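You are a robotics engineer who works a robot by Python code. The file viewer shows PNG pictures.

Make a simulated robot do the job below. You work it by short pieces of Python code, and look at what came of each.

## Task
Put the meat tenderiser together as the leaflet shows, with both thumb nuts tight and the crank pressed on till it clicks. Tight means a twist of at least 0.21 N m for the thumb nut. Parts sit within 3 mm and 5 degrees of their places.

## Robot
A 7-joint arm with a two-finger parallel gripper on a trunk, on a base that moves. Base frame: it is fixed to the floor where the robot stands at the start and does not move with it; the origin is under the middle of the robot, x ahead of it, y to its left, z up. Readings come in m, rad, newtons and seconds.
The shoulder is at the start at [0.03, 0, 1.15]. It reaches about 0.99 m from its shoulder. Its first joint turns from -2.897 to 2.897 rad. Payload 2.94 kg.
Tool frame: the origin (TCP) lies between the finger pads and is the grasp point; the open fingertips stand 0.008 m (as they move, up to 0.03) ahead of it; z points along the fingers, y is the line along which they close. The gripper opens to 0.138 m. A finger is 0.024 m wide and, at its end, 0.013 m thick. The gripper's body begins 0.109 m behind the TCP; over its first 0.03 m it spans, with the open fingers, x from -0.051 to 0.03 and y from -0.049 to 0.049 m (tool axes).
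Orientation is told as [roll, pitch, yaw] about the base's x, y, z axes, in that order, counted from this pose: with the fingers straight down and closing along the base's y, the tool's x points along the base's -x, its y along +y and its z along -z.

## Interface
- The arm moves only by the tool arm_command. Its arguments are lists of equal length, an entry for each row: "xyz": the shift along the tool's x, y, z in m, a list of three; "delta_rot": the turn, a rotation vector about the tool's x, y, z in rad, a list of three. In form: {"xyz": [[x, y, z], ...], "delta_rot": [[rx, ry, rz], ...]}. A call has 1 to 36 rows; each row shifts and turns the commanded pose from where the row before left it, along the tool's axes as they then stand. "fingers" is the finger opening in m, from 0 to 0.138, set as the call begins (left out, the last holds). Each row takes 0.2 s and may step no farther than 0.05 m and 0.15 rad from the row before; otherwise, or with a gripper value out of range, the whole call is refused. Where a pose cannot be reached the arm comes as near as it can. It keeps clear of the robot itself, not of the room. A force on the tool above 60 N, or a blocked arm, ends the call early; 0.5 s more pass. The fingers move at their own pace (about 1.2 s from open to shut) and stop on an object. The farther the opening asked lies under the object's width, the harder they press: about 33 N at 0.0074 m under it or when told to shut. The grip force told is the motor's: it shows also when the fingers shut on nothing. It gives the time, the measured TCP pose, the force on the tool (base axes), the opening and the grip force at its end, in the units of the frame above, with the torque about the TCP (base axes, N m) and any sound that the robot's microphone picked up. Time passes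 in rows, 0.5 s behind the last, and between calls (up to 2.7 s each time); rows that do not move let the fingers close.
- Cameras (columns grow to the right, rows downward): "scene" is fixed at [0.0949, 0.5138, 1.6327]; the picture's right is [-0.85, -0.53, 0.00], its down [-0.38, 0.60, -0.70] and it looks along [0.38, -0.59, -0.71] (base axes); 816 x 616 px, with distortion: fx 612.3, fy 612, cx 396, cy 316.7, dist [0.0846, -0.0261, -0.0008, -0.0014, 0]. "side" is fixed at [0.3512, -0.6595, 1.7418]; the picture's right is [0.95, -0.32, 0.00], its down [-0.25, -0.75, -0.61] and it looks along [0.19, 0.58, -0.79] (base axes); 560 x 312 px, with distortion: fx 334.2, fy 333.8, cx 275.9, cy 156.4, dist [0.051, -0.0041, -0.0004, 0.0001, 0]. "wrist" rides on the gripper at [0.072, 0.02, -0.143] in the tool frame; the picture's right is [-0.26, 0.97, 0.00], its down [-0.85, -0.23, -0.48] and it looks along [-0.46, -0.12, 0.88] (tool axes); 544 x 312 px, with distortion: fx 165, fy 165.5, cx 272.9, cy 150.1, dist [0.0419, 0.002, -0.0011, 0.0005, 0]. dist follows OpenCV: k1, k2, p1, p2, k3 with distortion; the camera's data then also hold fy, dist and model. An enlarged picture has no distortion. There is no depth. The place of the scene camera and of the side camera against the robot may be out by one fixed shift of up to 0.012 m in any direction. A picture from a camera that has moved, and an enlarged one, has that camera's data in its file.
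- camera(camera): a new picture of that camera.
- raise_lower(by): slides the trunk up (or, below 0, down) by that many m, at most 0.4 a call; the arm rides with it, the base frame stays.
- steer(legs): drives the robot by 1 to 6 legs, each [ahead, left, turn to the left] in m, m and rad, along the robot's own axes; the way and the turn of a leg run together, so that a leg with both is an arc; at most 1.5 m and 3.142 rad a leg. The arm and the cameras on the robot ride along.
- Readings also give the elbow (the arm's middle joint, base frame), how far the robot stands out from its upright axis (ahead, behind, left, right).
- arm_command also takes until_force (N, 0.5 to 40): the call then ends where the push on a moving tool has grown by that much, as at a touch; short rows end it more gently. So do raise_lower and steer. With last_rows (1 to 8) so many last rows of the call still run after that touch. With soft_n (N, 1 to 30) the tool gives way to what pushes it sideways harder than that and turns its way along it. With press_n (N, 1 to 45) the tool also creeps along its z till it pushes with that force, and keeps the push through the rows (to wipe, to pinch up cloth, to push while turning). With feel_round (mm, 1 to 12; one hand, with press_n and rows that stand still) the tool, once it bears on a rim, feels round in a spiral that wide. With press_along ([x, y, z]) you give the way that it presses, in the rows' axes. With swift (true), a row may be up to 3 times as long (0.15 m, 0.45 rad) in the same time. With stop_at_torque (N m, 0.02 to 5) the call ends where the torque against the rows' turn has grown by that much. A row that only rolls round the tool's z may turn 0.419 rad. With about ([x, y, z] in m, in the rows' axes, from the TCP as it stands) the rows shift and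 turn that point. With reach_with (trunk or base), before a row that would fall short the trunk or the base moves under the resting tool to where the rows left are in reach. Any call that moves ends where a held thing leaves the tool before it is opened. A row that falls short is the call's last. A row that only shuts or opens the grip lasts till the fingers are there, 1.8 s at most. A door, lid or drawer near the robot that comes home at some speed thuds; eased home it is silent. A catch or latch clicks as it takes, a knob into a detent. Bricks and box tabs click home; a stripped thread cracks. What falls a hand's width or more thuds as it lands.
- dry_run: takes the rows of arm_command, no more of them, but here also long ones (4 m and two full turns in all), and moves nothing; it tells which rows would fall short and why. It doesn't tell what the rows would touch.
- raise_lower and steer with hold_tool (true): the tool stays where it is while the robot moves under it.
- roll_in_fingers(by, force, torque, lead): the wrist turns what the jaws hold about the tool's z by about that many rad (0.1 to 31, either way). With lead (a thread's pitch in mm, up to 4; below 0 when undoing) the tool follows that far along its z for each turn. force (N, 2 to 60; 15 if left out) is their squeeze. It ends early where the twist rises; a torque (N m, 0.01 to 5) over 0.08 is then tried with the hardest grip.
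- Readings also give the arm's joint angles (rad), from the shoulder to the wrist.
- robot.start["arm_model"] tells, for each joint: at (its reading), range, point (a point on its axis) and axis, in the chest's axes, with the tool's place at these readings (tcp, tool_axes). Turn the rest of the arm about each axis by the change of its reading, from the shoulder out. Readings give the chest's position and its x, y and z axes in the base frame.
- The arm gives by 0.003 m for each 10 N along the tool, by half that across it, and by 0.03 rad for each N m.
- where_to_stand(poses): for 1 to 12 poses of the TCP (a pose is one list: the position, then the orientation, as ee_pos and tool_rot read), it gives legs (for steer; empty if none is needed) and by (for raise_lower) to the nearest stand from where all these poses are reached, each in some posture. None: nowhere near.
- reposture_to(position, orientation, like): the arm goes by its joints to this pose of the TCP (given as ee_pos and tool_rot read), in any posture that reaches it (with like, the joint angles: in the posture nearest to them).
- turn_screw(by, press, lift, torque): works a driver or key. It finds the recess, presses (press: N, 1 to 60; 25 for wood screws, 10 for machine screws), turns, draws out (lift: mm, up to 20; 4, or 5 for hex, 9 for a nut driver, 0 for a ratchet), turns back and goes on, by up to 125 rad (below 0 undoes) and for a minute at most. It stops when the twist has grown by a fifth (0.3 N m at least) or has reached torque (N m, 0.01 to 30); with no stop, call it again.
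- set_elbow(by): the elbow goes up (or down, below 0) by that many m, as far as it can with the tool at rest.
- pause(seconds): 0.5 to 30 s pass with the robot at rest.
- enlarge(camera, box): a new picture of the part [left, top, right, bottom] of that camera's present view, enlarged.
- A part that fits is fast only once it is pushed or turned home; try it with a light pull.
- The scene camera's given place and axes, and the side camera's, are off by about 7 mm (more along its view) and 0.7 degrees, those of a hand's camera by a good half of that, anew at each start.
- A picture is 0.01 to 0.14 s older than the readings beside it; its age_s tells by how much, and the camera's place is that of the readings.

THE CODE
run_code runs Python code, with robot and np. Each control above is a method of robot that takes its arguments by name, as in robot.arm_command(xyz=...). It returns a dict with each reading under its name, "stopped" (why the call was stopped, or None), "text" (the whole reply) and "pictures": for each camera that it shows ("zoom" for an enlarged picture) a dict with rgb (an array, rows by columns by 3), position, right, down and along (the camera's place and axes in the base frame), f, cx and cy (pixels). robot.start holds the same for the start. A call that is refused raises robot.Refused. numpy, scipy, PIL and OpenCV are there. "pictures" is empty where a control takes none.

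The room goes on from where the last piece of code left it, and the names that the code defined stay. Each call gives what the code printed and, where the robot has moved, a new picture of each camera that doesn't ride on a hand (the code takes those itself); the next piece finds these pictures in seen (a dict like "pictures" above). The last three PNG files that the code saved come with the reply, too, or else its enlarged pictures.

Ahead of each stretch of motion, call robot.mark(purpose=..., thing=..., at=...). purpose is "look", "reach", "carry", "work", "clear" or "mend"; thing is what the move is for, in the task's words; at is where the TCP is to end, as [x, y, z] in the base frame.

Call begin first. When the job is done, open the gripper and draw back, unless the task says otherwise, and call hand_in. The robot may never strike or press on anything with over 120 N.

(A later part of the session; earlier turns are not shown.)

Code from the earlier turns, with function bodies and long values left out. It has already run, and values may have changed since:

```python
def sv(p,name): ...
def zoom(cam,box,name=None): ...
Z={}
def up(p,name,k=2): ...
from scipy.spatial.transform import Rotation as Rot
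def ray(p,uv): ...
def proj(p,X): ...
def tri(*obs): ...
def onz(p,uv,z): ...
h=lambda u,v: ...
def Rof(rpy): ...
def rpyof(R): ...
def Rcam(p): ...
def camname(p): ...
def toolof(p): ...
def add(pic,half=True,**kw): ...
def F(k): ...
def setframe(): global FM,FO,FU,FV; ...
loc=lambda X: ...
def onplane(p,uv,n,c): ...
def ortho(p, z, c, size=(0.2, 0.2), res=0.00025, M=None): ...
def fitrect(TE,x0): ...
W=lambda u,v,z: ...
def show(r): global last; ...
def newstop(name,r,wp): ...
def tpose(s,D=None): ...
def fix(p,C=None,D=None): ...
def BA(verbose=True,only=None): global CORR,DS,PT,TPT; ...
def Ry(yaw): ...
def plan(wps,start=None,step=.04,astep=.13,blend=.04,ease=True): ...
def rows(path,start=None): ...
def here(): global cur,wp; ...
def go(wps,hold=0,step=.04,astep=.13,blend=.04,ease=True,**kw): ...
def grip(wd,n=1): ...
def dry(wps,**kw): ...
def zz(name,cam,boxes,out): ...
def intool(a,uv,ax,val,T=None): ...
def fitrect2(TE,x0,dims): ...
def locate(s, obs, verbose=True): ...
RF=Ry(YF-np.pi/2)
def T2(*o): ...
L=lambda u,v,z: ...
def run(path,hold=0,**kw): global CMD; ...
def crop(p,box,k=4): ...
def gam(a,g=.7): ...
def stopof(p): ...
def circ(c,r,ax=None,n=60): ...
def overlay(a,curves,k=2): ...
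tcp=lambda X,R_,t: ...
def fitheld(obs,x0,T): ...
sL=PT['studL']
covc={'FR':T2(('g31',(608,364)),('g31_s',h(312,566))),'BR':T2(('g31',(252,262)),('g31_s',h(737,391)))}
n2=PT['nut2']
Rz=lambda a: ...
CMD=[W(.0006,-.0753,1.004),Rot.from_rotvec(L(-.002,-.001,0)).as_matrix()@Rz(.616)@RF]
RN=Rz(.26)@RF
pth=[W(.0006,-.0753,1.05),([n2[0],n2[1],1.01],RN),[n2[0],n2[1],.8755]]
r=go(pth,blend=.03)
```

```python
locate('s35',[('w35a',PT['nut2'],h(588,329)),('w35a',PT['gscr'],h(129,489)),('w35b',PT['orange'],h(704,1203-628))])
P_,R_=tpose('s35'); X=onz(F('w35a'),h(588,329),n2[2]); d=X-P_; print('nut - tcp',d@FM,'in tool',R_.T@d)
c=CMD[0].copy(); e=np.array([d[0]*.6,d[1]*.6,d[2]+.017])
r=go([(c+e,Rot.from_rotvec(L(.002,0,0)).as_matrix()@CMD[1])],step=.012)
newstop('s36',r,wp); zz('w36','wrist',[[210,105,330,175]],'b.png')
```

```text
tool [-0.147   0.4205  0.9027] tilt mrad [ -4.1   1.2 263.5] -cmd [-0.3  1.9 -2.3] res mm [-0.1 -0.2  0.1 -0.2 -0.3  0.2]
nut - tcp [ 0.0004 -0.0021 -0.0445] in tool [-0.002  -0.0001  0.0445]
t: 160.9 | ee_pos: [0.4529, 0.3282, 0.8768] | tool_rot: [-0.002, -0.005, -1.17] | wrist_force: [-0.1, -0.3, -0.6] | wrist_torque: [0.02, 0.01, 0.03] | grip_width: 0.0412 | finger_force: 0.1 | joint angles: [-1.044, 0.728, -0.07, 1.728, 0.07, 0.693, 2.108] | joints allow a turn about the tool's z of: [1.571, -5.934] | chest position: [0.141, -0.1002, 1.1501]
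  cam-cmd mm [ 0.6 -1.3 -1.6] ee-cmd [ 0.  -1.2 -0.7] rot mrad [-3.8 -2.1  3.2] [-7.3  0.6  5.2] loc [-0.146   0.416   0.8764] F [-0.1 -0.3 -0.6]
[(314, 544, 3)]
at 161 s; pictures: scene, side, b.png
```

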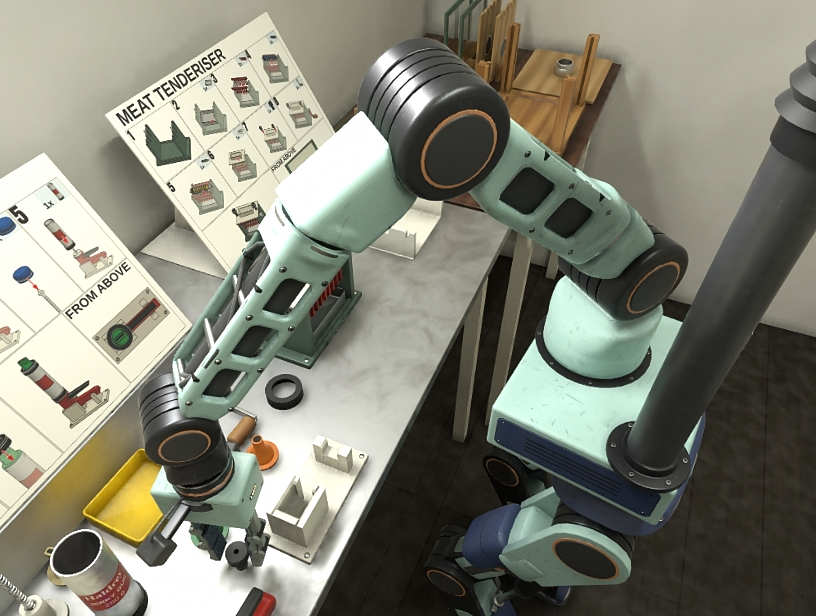

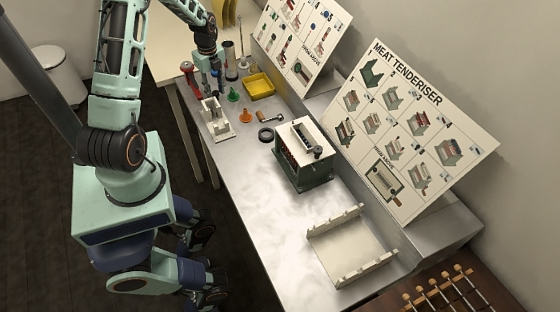

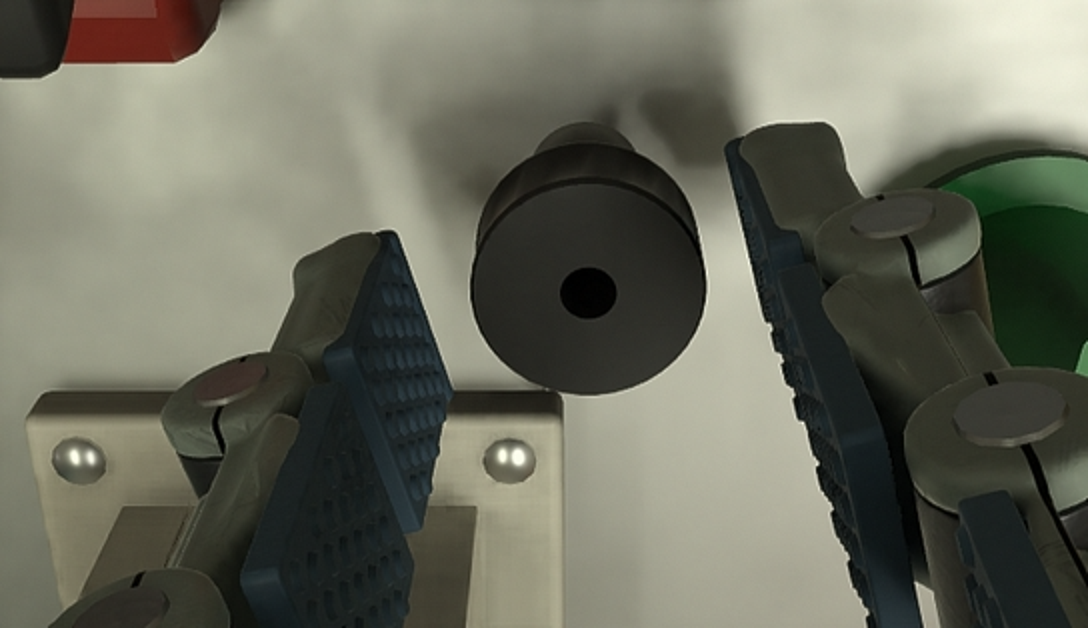

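```python
locate('s36',[('w36a',PT['nut2'],h(588,293)),('w36a',PT['gscr'],h(78,461))])
P_,R_=tpose('s36'); X=onz(F('w36a'),h(588,293),n2[2]); d=X-P_; print('in tool',R_.T@d)
r=go([CMD[0]+np.array([d[0],d[1],0])*.25+[0,0,-.0008]])
newstop('s37',r,wp); zz('w37','wrist',[[210,105,330,175]],'b.png')
```

```text
tool [-0.1467  0.4164  0.8762] tilt mrad [ -3.5  -0.3 264. ] -cmd [-0.3 -0.8 -1.3] res mm [-0.1  0.  -0.1 -0.1]
in tool [0.0021 0.0007 0.0179]
t: 161.3 | ee_pos: [0.4526, 0.3276, 0.8769] | tool_rot: [-0.002, -0.005, -1.17] | wrist_force: [-0.6, -0.2, 0.0] | wrist_torque: [-0.01, 0.01, -0.02] | grip_width: 0.0412 | finger_force: 0.0 | joint angles: [-1.047, 0.728, -0.07, 1.726, 0.07, 0.693, 2.11] | joints allow a turn about the tool's z of: [1.571, -5.934] | chest position: [0.1409, -0.1002, 1.1501]
  cam-cmd mm [ 0.3 -0.2 -1.6] ee-cmd [-0.4 -2.3  0.2] rot mrad [-3.5  0.2  3.7] [-7.3  0.6  5.2] loc [-0.1464  0.4166  0.876 ] F [-0.6 -0.1  0. ]
[(314, 544, 3)]
at 161 s; pictures: scene, side, b.png
```

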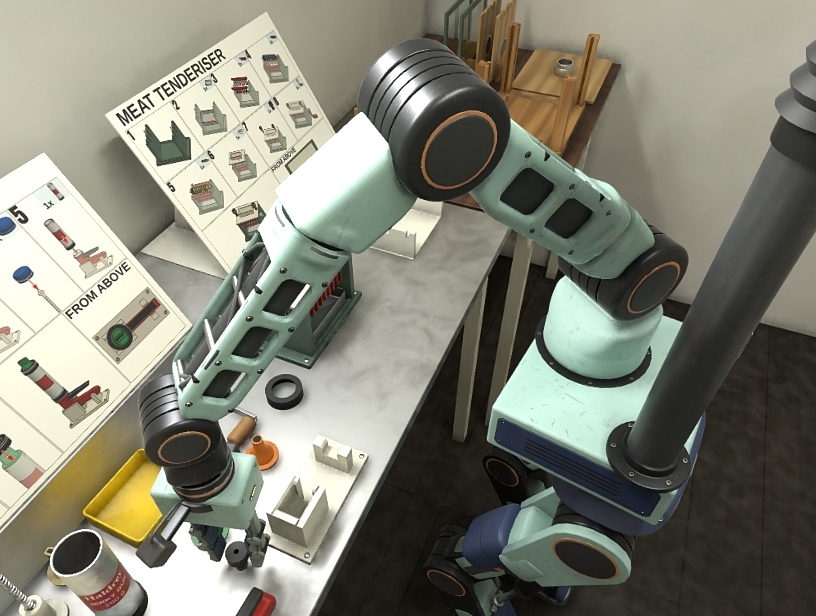

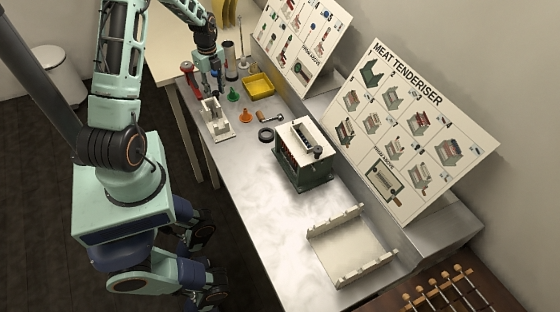

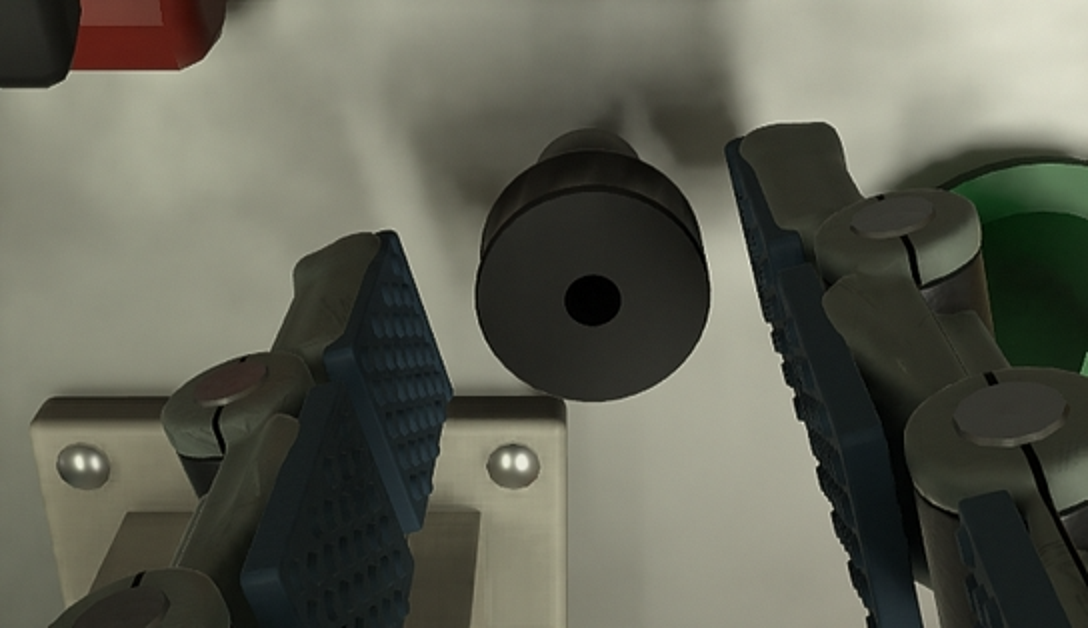

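```python
r=grip(.016)
newstop('s38',r,wp); zz('w38','wrist',[[210,105,330,175]],'d.png')
if .025<r['grip_width']<.029:
    nT=np.array([.0011,-.0001,.0575])
    robot.mark(purpose='carry',thing='second thumb nut',at=tcp(sL,RN,nT).tolist())
    CMD[1]=Rot.from_rotvec(L(-.002,0,.002)).as_matrix()@RN
    r=go([([n2[0],n2[1],1.0],RN),tcp(sL+[0,0,.03],RN,nT),tcp(sL+[0,0,.006],RN,nT)],blend=.035,step=.035)
    newstop('s39',r,wp)
    zz('w39','wrist',[[210,105,330,175],[120,100,420,235]],'b.png')
    Z['g39']=zoom('scene',[205,235,341,337],'a.png')
    Z['g39_s']=zoom('side',[250,92,343,144]); up(Z['g39_s'],'c.png')
```

```text
t: 162.1 | ee_pos: [0.453, 0.328, 0.8751] | tool_rot: [-0.002, -0.006, -1.17] | wrist_force: [-0.4, -0.9, -0.2] | mean force: [-0.37, 0.02, 0.0] | wrist_torque: [0.0, 0.03, 0.01] | grip_width: 0.0282 | finger_force: 32.4 | joint angles: [-1.047, 0.73, -0.07, 1.726, 0.07, 0.693, 2.11] | joints allow a turn about the tool's z of: [1.571, -5.934] | chest position: [0.1409, -0.1002, 1.1501]
  cam-cmd mm [ 0.6 -0.1 -2. ] ee-cmd [ 0.  -1.9 -1.6] rot mrad [-3.9  0.1  1.8] [-8.3  0.4  5.2] loc [-0.146   0.4168  0.8749] F [-0.5 -0.8 -0.2]
[(314, 544, 3)]
t: 166.1 | ee_pos: [0.6459, 0.0078, 1.0241] | tool_rot: [0.002, -0.001, -1.172] | wrist_force: [0.3, -0.4, 0.2] | wrist_torque: [0.06, 0.0, -0.01] | grip_width: 0.0282 | finger_force: 33.4 | joint angles: [-0.421, 0.428, -0.244, 1.756, 0.119, 0.97, 1.3] | joints allow a turn about the tool's z of: [2.443, -5.236] | chest position: [0.141, -0.1002, 1.1502]
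  cam-cmd mm [ 1.9 -1.2 -2.5] ee-cmd [ 1.2 -1.2 -2.5] rot mrad [ 2.  -4.   2.8] [-0.4 -2.2  3.2] loc [0.0019 0.0726 1.0241] F [ 0.2 -0.4  0.2]
[(314, 544, 3), (314, 544, 3)]
at 166 s; pictures: scene, side, b.png, a.png, c.png
```

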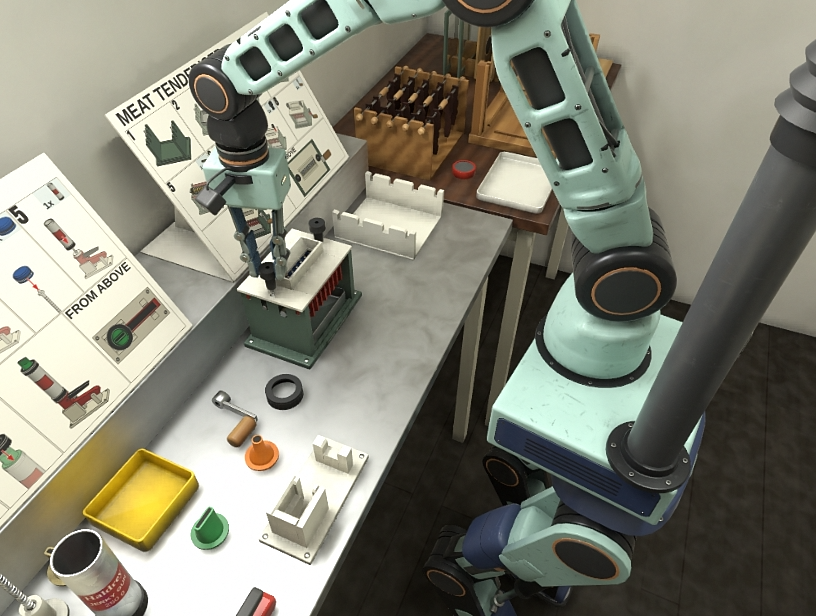

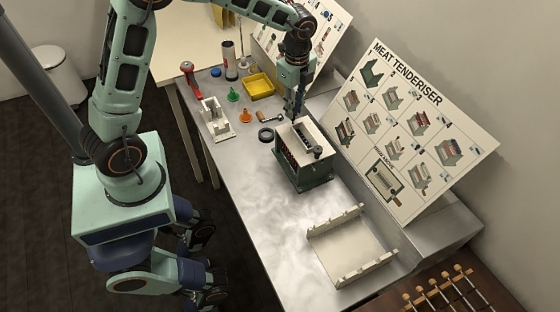

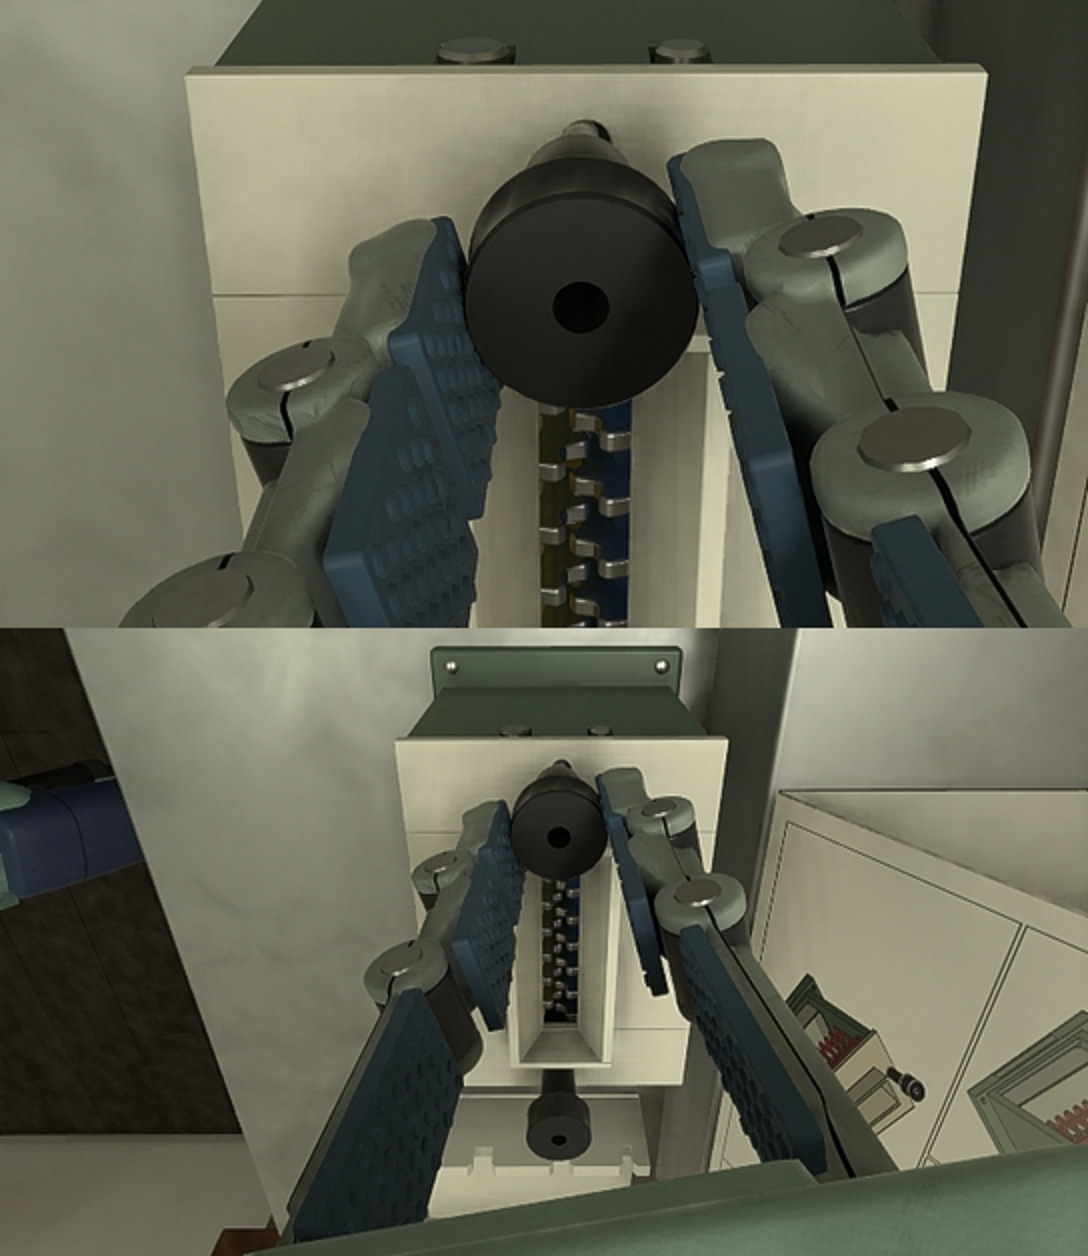

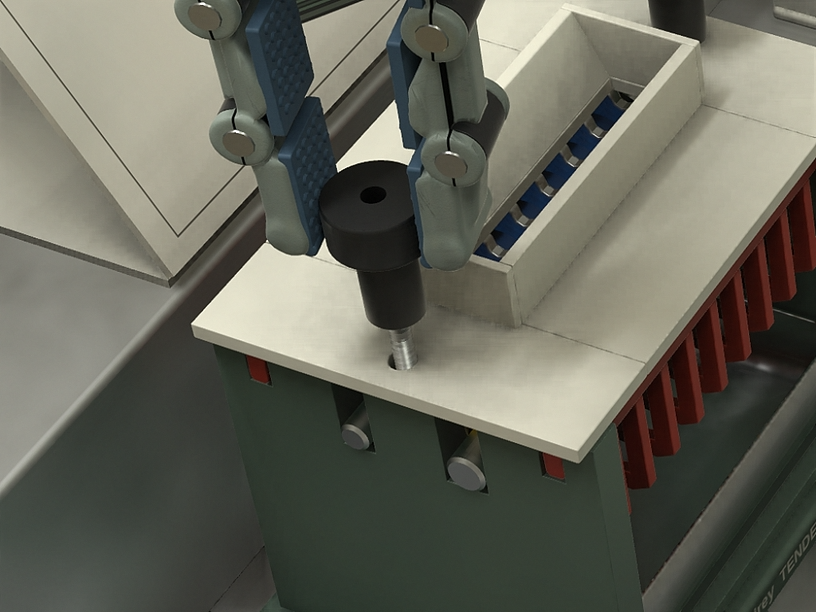

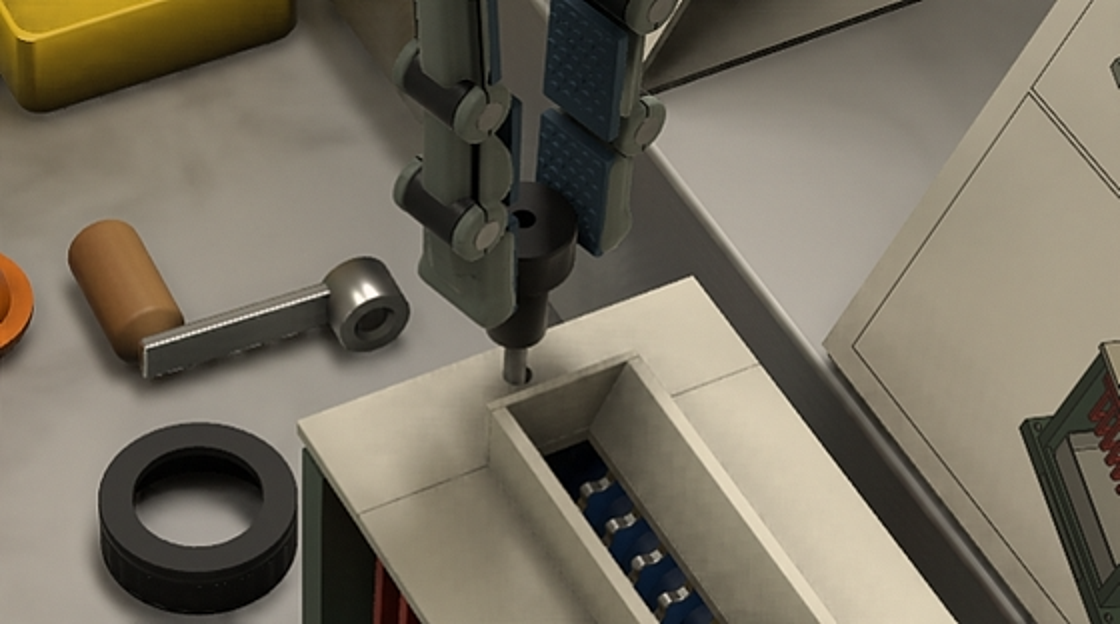

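```python
top=T2(('g39',(373,194)),('g39_s',h(524,218))); print((top-sL)@FM)
foot=T2(('g39',(395,303)),('g39_s',h(517,327))); print((foot-sL)@FM)
covc.update(FL=T2(('g39',(578,452)),('g39_s',h(297,420))),BL=T2(('g39',(191,324)),('g39_s',h(693,276))))
locate('s39',[('w39a',covc['FL'],h(185,74)),('w39a',covc['BL'],h(988,73)),('w39a',top,h(581,307)),('w39b',PT['scrFL'],h(452,667-628)),('w39b',PT['scrBL'],h(662,666-628))])
P_,R_=tpose('s39'); print((P_+R_@nT-sL)@FM, R_.T@(top-P_))
```

```text
[-0.0002  0.0747  1.0069] [0.0, 0.0]
[-0.0002 -0.0001  0.0439]
[-0.0001  0.0741  0.9681] [0.5, 0.5]
[-0.0001 -0.0007  0.005 ]
[-0.0589  0.086   0.948 ] [0.2, 0.2]
[0.0609 0.0859 0.948 ] [0.0, 0.0]
tool [0.0004 0.0738 1.0239] tilt mrad [  0.1  -2.7 262.9] -cmd [ 0.   0.  -2.6] res mm [-0.2 -0.3 -0.2 -0.4  0.1 -0.1 -0.4  0.   0.4  0.4]
[0.0002 0.0001 0.0034] [ 0.001  -0.0003  0.017 ]
at 166 s; pictures: none, as the robot has not moved
```

```python
c=CMD[0].copy()
r=go([c+L(0,0,-.017)],step=.003,ease=False,until_force=5)
Z['g40']=zoom('scene',[205,235,341,337],'a.png')
Z['g40_s']=zoom('side',[250,92,343,144]); up(Z['g40_s'],'c.png')
```

```text
t: 167.6 | ee_pos: [0.6441, 0.0079, 1.0175] | tool_rot: [0.004, -0.003, -1.172] | wrist_force: [0.6, -0.5, 0.2] | wrist_torque: [-0.02, -0.05, -0.01] | grip_width: 0.0282 | finger_force: 32.8 | joint angles: [-0.421, 0.433, -0.243, 1.766, 0.12, 0.955, 1.299] | joints allow a turn about the tool's z of: [2.443, -5.236] | chest position: [0.141, -0.1002, 1.1501] | stopped in row 5: the force on the tool changed by as much as was asked; the commanded pose now lies on the row's line, as far along as the tool got
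  cam-cmd mm [0.5 0.6 8.2] ee-cmd [-0.6 -0.9  7.9] rot mrad [ 0.5 -2.4  1.3] [-1.9 -4.6  3.2] loc [0.0003 0.0737 1.0176] F [ 0.5 -0.6  0.2]
  CMD now [0.0004 0.0738 1.0176]
at 168 s; pictures: scene, side, a.png, c.png
```

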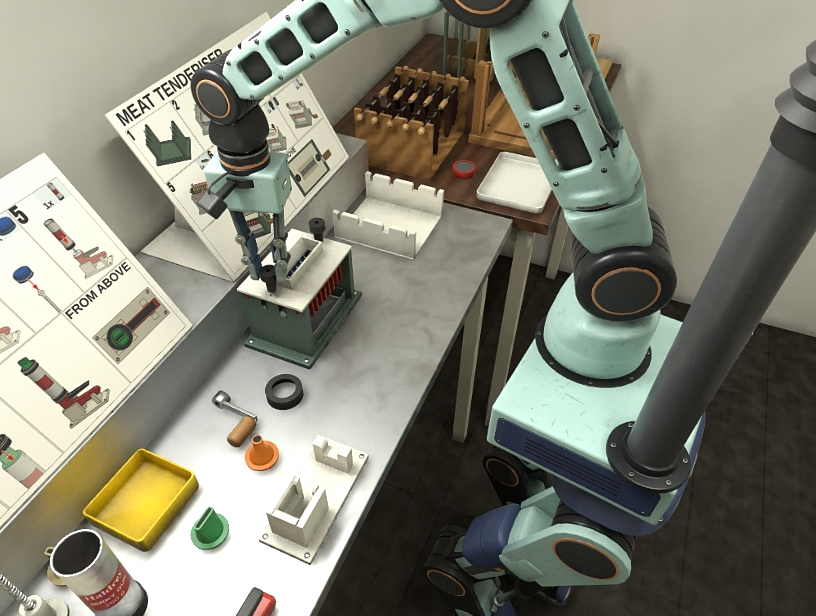

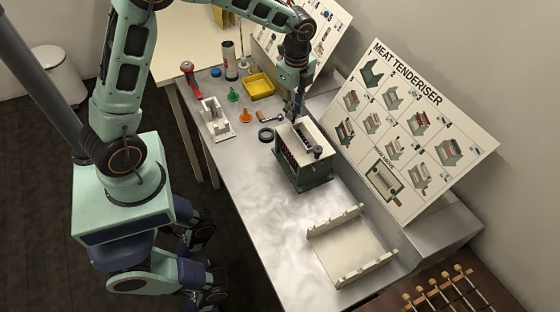

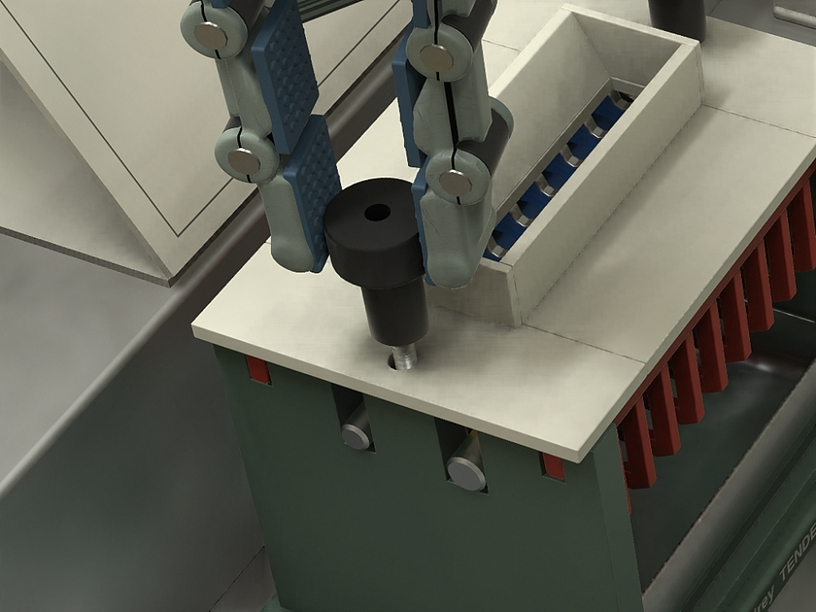

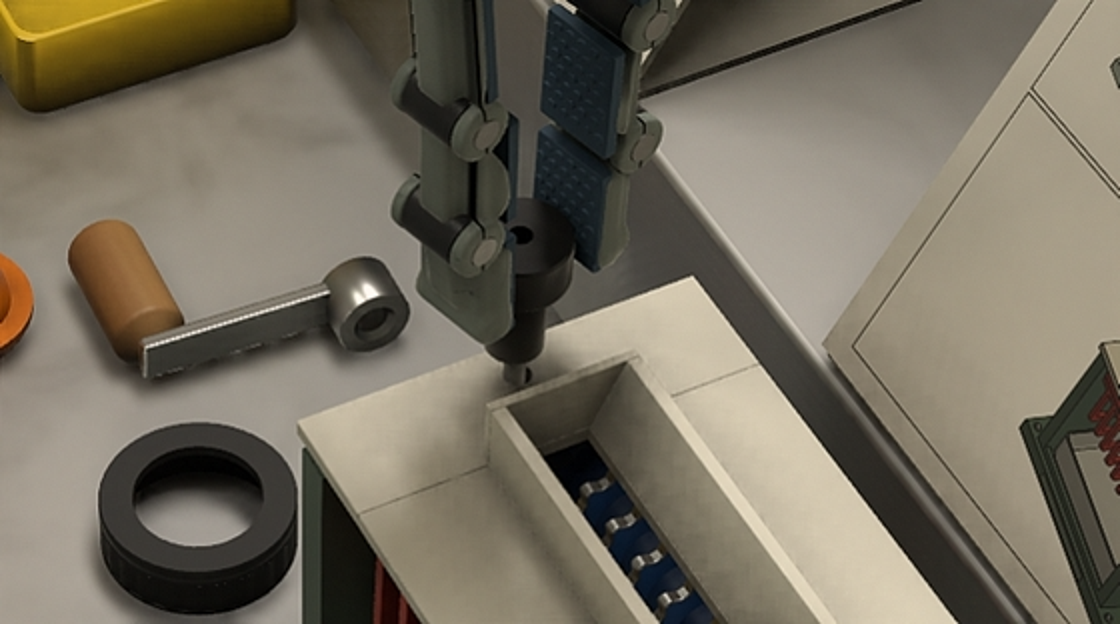

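```python
top=T2(('g40',(377.5,212)),('g40_s',h(521,235))); print((top-sL)@FM)
foot=T2(('g40',(399,320)),('g40_s',h(514,344))); print((foot-sL)@FM)
cs=[np.array([sL+[0,0,-.015],sL+[0,0,.04]]),circ(sL+[0,0,.0375],.0033,(FU,FV)),circ(sL+[0,0,-.0025],.008,(FU,FV)),circ(sL+[0,0,-.015],.003,(FU,FV))]
a=overlay('g40',cs,4)[640:1560,1200:1920]; b=overlay('g40_s',cs,8)[720:1640,1760:2480]; sv({'rgb':gam(np.hstack([a,b]),.6)},'a.png')
```

```text
[-0.0006  0.0748  1.001 ] [0.1, 0.1]
[-0.0006  0.      0.038 ]
[-0.0005  0.0742  0.962 ] [0.8, 0.8]
[-0.0005 -0.0007 -0.0011]
at 168 s; pictures: a.png
```

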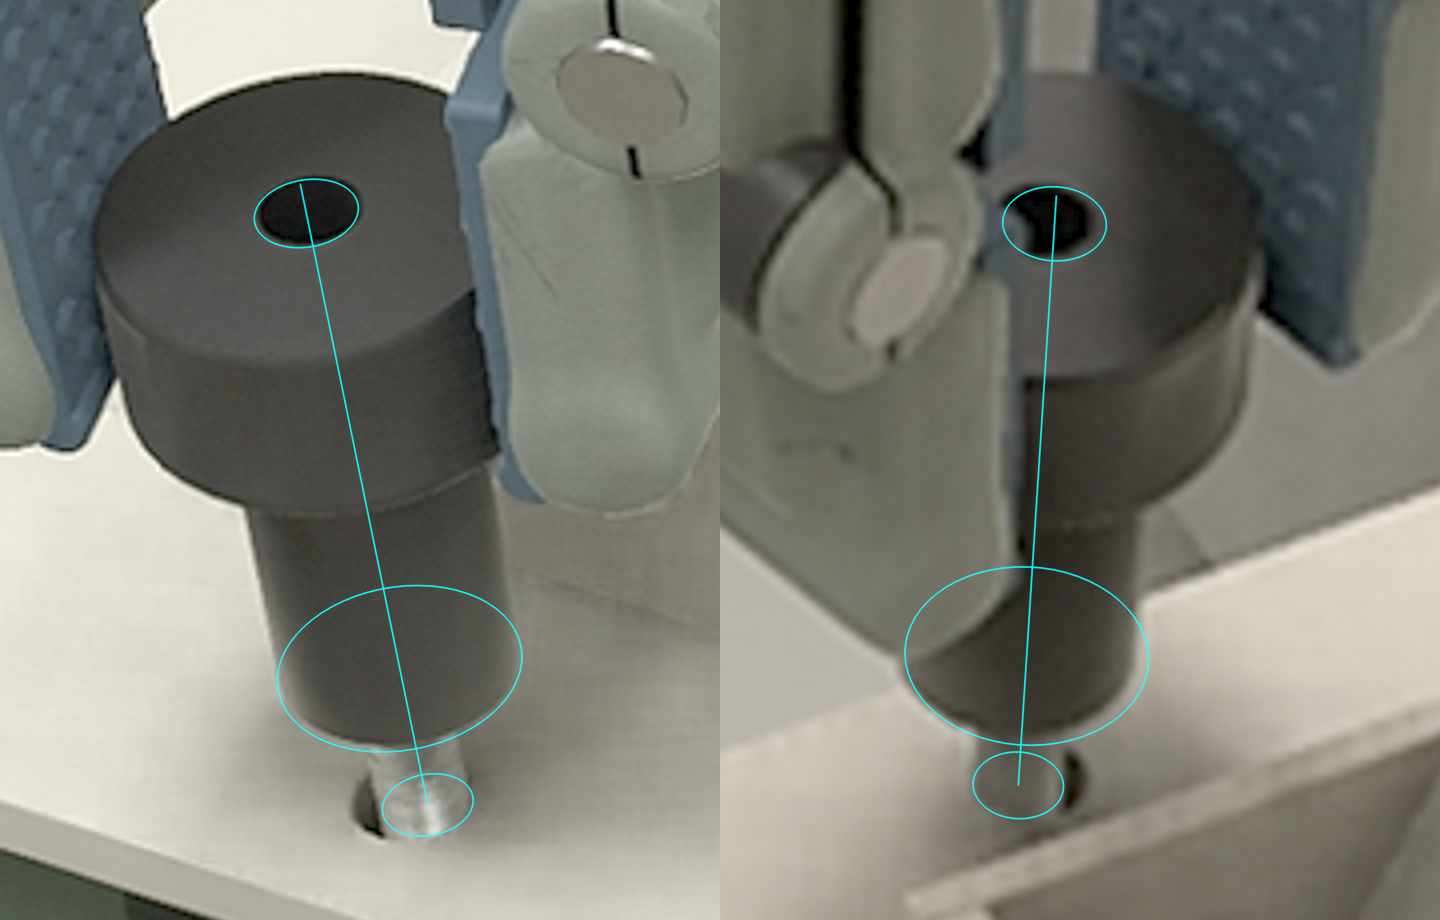

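```python
c=CMD[0].copy()
r=go([c+L(.0005,.0001,-.001),c+L(.0005,.0001,-.0105)],step=.002,blend=.0005,ease=False,until_force=9)
Z['g41']=zoom('scene',[205,235,341,337],'a.png')
Z['g41_s']=zoom('side',[250,92,343,144]); up(Z['g41_s'],'c.png')
```

```text
t: 169.0 | ee_pos: [0.6442, 0.0074, 1.01] | tool_rot: [0.009, -0.006, -1.172] | wrist_force: [4.4, -0.6, 5.8] | wrist_torque: [0.01, -0.09, 0.02] | grip_width: 0.0282 | finger_force: 33.0 | joint angles: [-0.421, 0.443, -0.241, 1.778, 0.124, 0.927, 1.297] | joints allow a turn about the tool's z of: [2.443, -5.236] | chest position: [0.1409, -0.1004, 1.1503]
  cam-cmd mm [ 1.5 -0.2  2.5] ee-cmd [-1.1 -1.5  2.9] rot mrad [-0.4 -8.5  2.4] [ -3.5 -10.2   3.2] loc [0.0011 0.073  1.0098] F [ 4.3 -1.2  5.8]
at 169 s; pictures: scene, side, a.png, c.png
```

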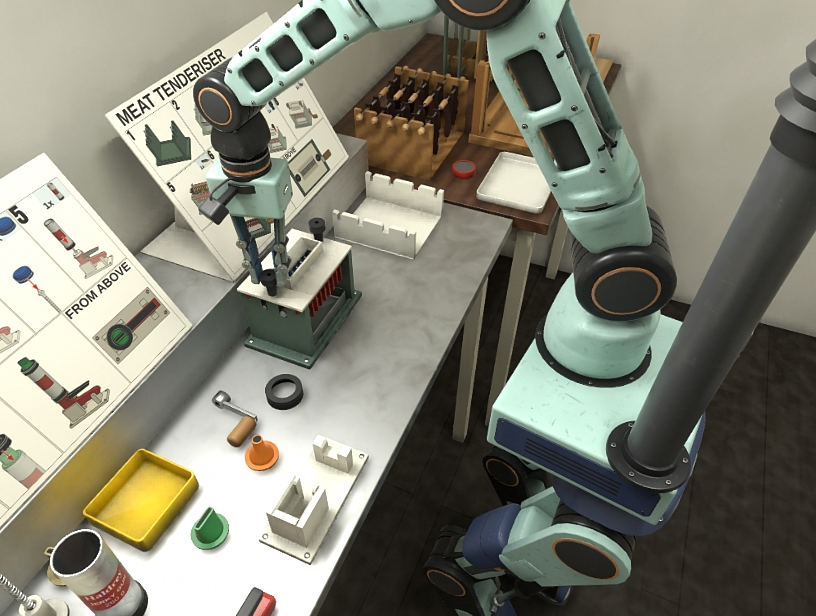

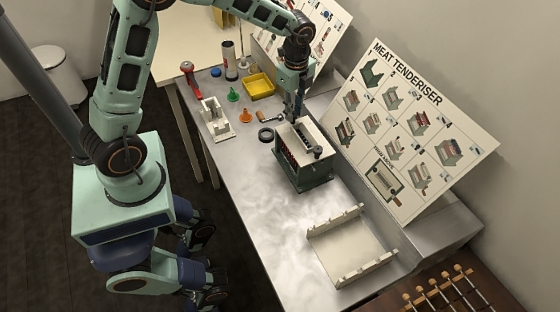

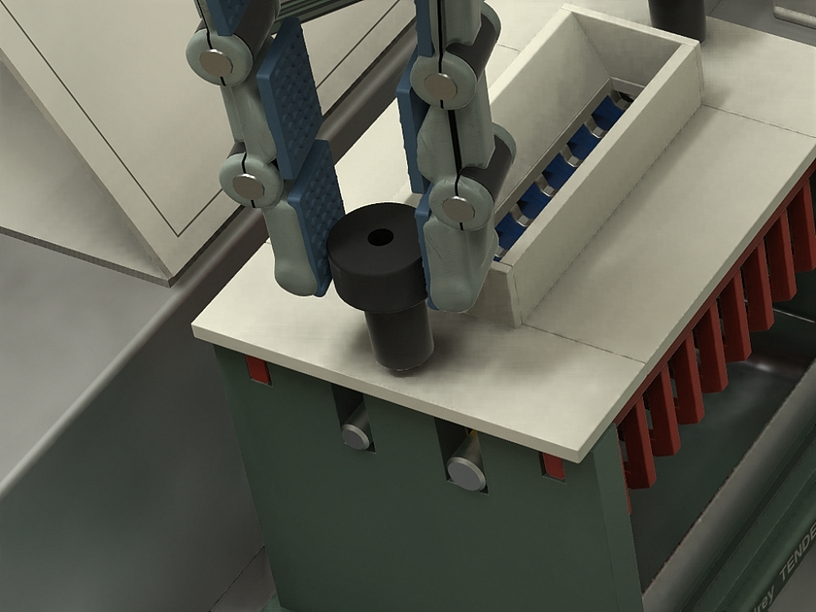

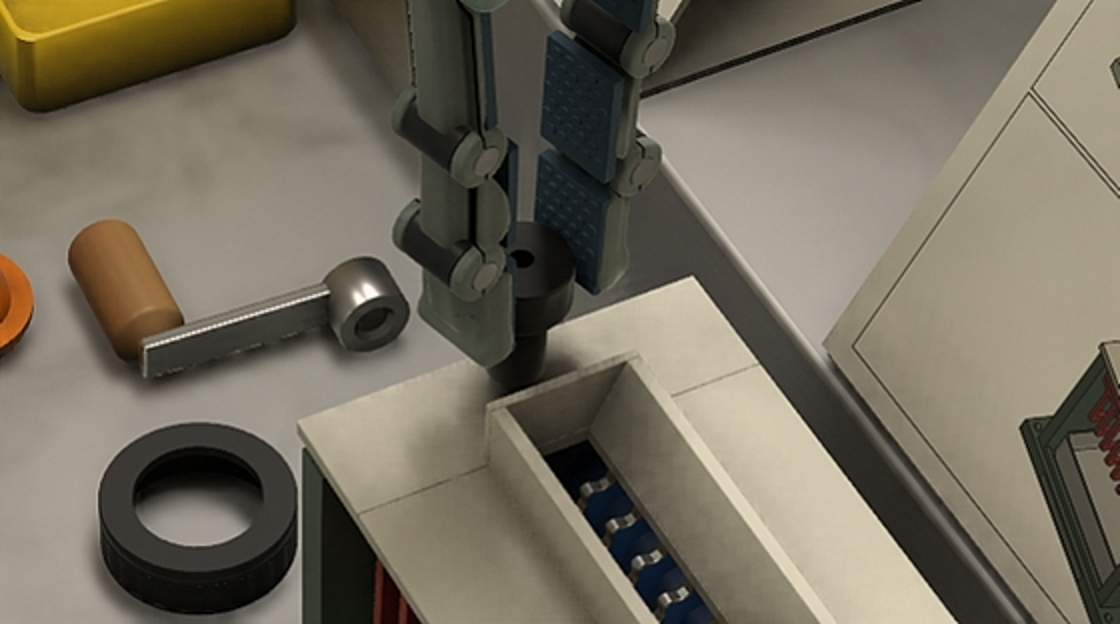

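```python
T2(('g41',(380.5,237)),('g41_s',h(522,259)))
robot.mark(purpose='work',thing='second thumb nut',at=(CMD[0]-[0,0,.003]).tolist())
r=robot.roll_in_fingers(by=31,force=15,torque=.3,lead=1.0); show(r); here()
Z['g42']=zoom('scene',[205,235,341,337],'a.png')
Z['g42_s']=zoom('side',[250,92,343,144]); up(Z['g42_s'],'c.png')
newstop('s42',r,wp); Z['w42']=wp; up(wp,'b.png')
```

```text
[0.0001 0.0748 0.9921] [0.1, 0.1]
t: 229.9 | ee_pos: [0.6453, 0.0098, 1.0068] | tool_rot: [0.004, 0.009, -0.779] | wrist_force: [-0.3, 0.2, -0.1] | mean force: [-0.05, -0.01, 0.05] | wrist_torque: [-0.04, -0.02, 0.01] | grip_width: 0.0422 | finger_force: 0.1 | joint angles: [-0.489, 0.464, -0.34, 1.766, 0.199, 0.946, 0.843] | chest position: [0.1409, -0.1002, 1.1501] | fingers rolled: 25.744 | strokes: 11 | stopped: the twist at the wrist rose to the torque asked for
  cam-cmd mm [ 0.9  1.3 -0.9] ee-cmd [ 0.4  0.7 -0.3] rot mrad [ 13.8   2.4 395.3] [  9.9   0.4 396.2] loc [0.0015 0.0749 1.0065] F [-0.3  0.2 -0.1]
at 230 s; pictures: scene, side, a.png, c.png, b.png
```

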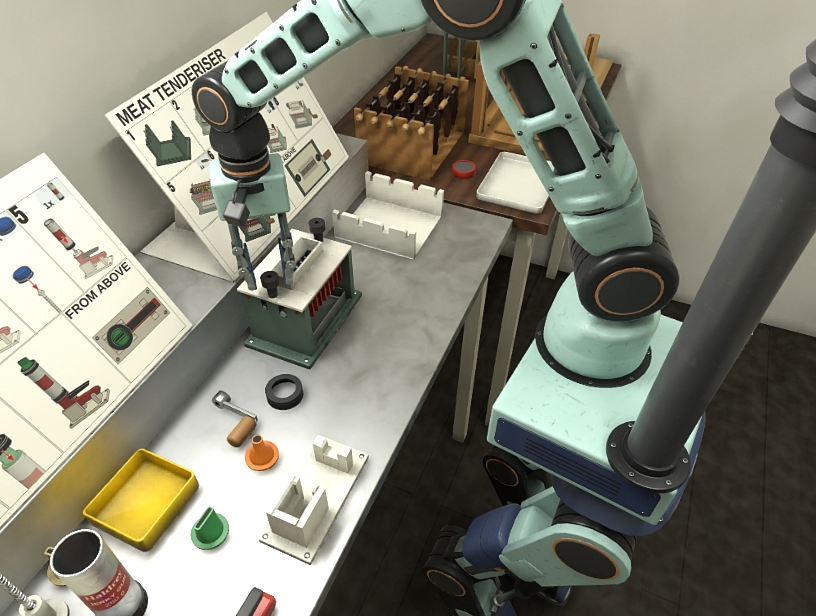

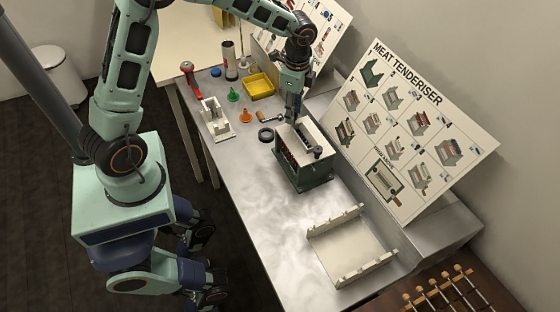

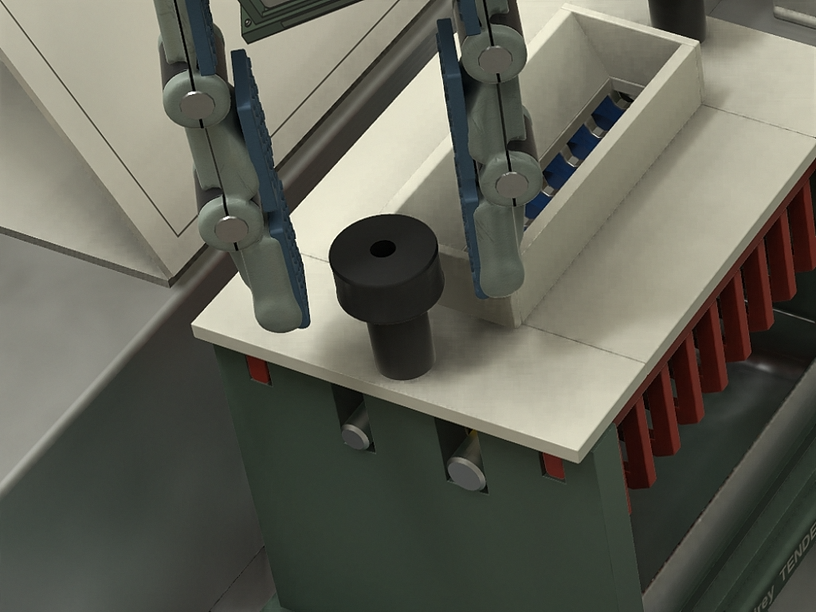

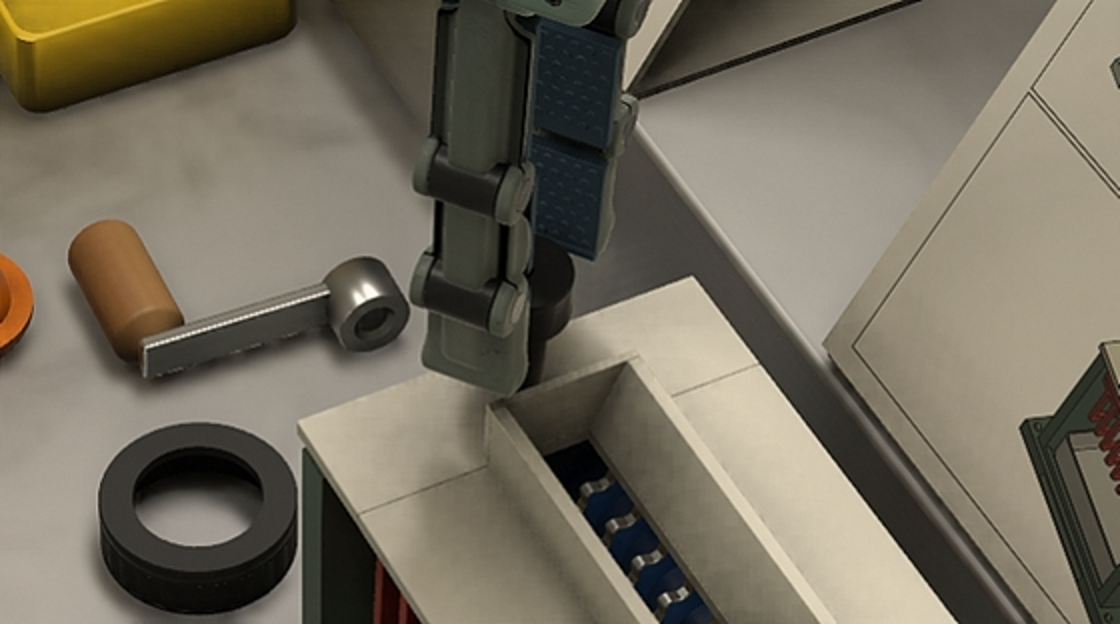

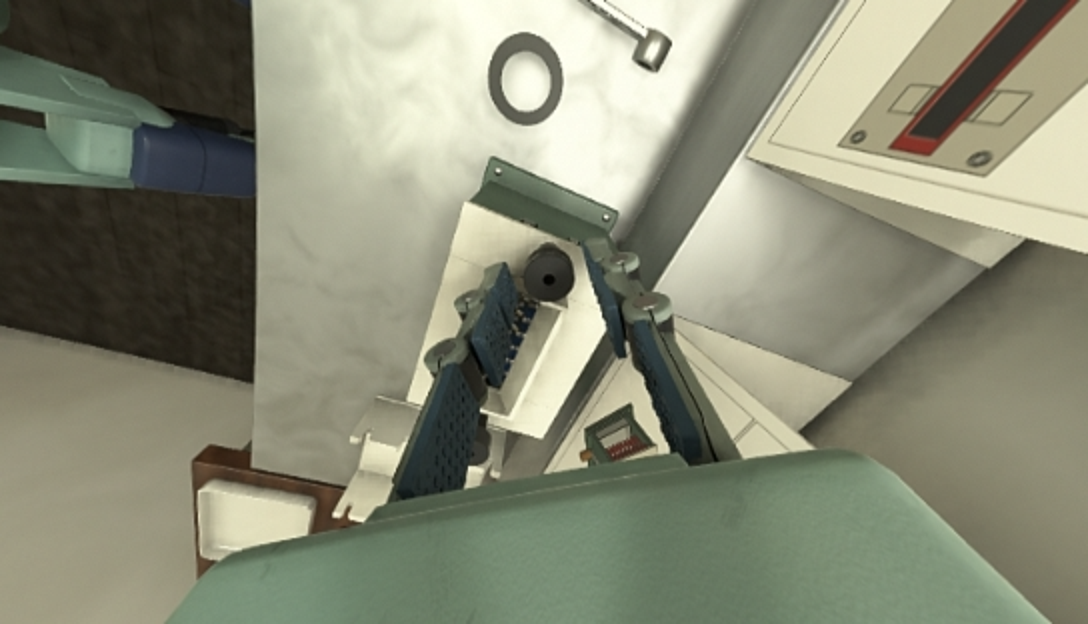

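```python
print('nut top',loc(onplane(F('g42'),(382.5,248),FV,sL)))
Z['w42a']=zoom('wrist',[265,0,355,52]); 
sock=T2(('ck_s',h(711,288)),('w1d',h(463,929-628)),('g39_s',h(375,322)))
for z in (.829,.830,.831): print(z,'outer',loc(onz(F('ck'),(284,202),z)),'sock',loc(onz(F('ck_s'),h(711,288),z)),'handle end',loc(onz(F('ck'),(374,434),z)))
ae=T2(('ck',(514,271)),('ck_s',h(481,311))); ah=T2(('ck',(326,184)),('ck_s',h(664,257)))
print('arm outer edge',loc(onz(F('ck'),(504,283),ae[2])),loc(onz(F('ck'),(315,196),ae[2])))
c=W(0,.235,0)
ims=[ortho(F(a),.830,c,(.1,.12),.0002) for a in('ck','ck_s','w42a')]
sv({'rgb':np.hstack(ims)},'a.png'); up(Z['w42a'],'b.png')
```

```text
nut top [0.0003 0.0748 0.9884]
[0.0281 0.2071 0.8298] [0.1, 0.4, 0.5]
0.829 outer [0.0293 0.2242 0.829 ] sock [0.0284 0.2077 0.829 ] handle end [-0.0339  0.2747  0.829 ]
0.83 outer [0.0286 0.2247 0.83  ] sock [0.028  0.2069 0.83  ] handle end [-0.0345  0.2751  0.83  ]
0.831 outer [0.028  0.2253 0.831 ] sock [0.0275 0.206  0.831 ] handle end [-0.035   0.2756  0.831 ]
[-0.043   0.2227  0.8375] [0.4, 0.4]
[0.0177 0.219  0.837 ] [0.1, 0.1]
arm outer edge [-0.0432  0.227   0.8375] [0.0176 0.2237 0.8375]
at 230 s; pictures: a.png, b.png
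```

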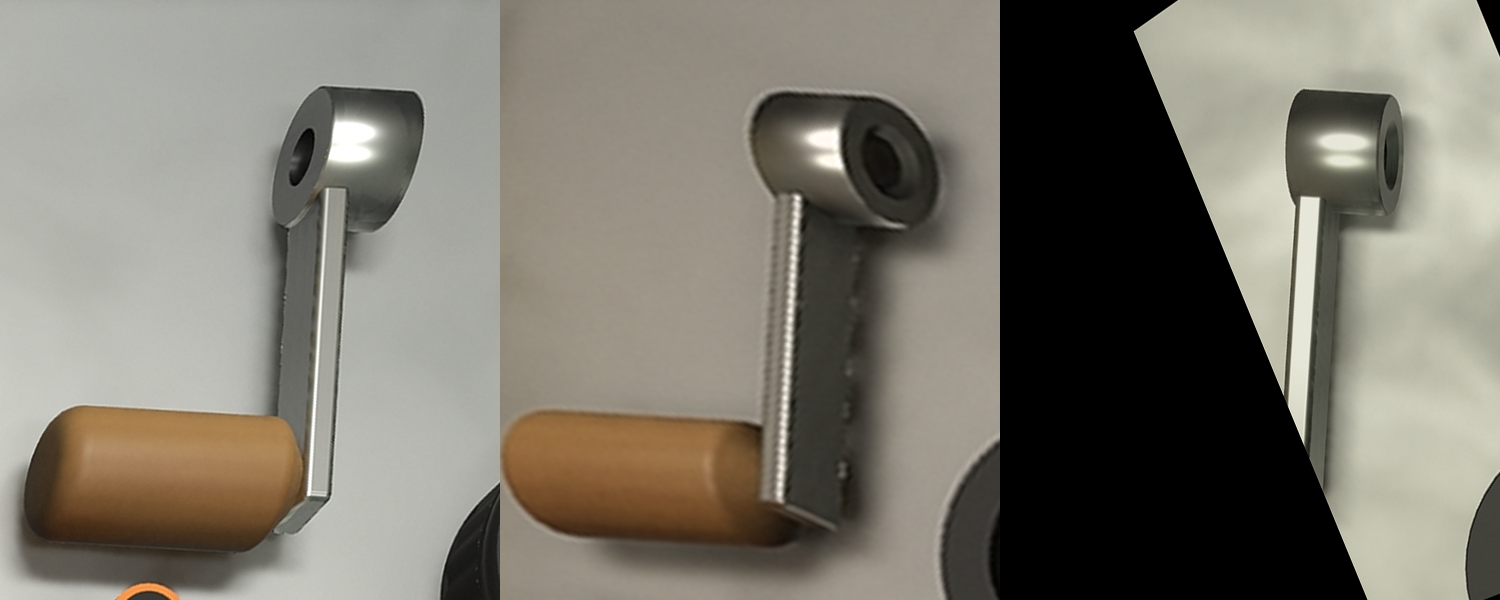

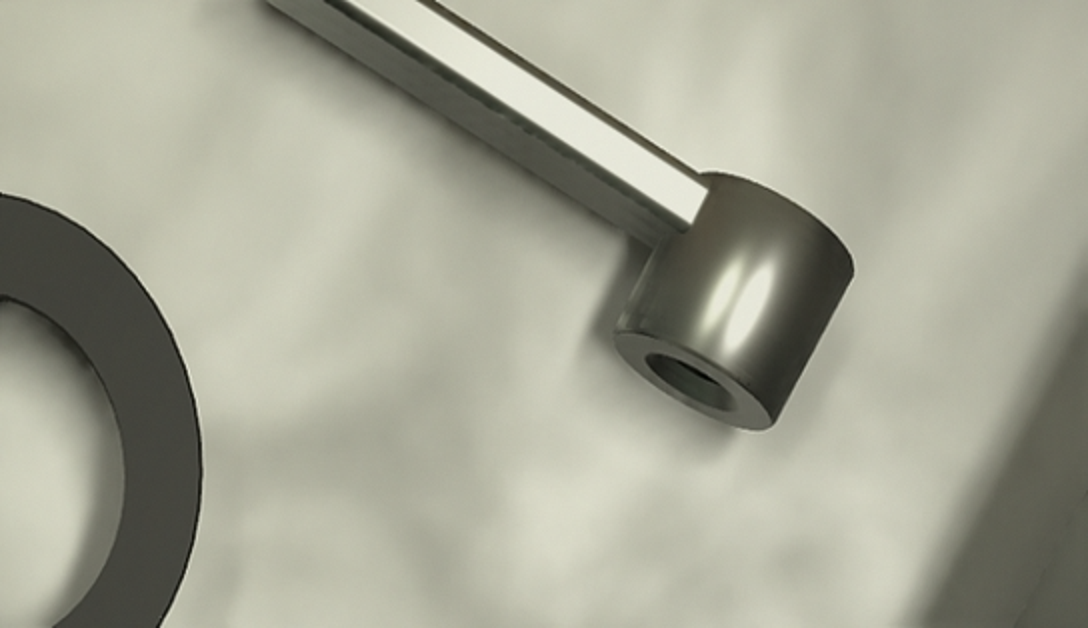

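```python
ky=-.056
cu=L(np.cos(ky),np.sin(ky),0); cvv=L(-np.sin(ky),np.cos(ky),0)
sock=W(.028,.2069,.830); gp=sock-.033*cu+.0215*cvv; RK=Rz(ky)@RF
CMD=[W(.001,.0748,1.0063),Rot.from_rotvec(L(.009,.001,0)).as_matrix()@Rz(.3955)@RN]
RP=Rz(np.pi)@RF
robot.mark(purpose='reach',thing='crank',at=[gp[0],gp[1],.849])
r=go([W(.001,.0748,1.045),(np.r_[gp[:2],1.02],RK),np.r_[gp[:2],.882]],blend=.03,fingers=.102)
newstop('s43',r,wp); zz('w43','wrist',[[180,70,380,185],[200,130,420,235]],'b.png')
Z['g43']=zoom('scene',[160,340,320,472],'a.png')
```

```text
t: 232.8 | ee_pos: [0.6178, 0.1623, 0.8842] | tool_rot: [-0.002, 0.0, -1.487] | wrist_force: [0.6, -0.4, 0.4] | wrist_torque: [0.03, -0.01, -0.04] | grip_width: 0.1025 | finger_force: 0.1 | joint angles: [-0.784, 0.752, -0.34, 1.702, 0.346, 0.749, 1.758] | joints allow a turn about the tool's z of: [1.745, -5.76] | chest position: [0.1409, -0.1003, 1.1502]
  cam-cmd mm [ 0.1 -0.2  1.8] ee-cmd [-1.6 -0.8  2.2] rot mrad [2.6 1.5 3.5] [0.1 2.  4.2] loc [-0.0045  0.2297  0.884 ] F [ 0.5 -0.5  0.4]
[(314, 544, 3), (314, 544, 3)]
at 233 s; pictures: scene, side, b.png, a.png
```

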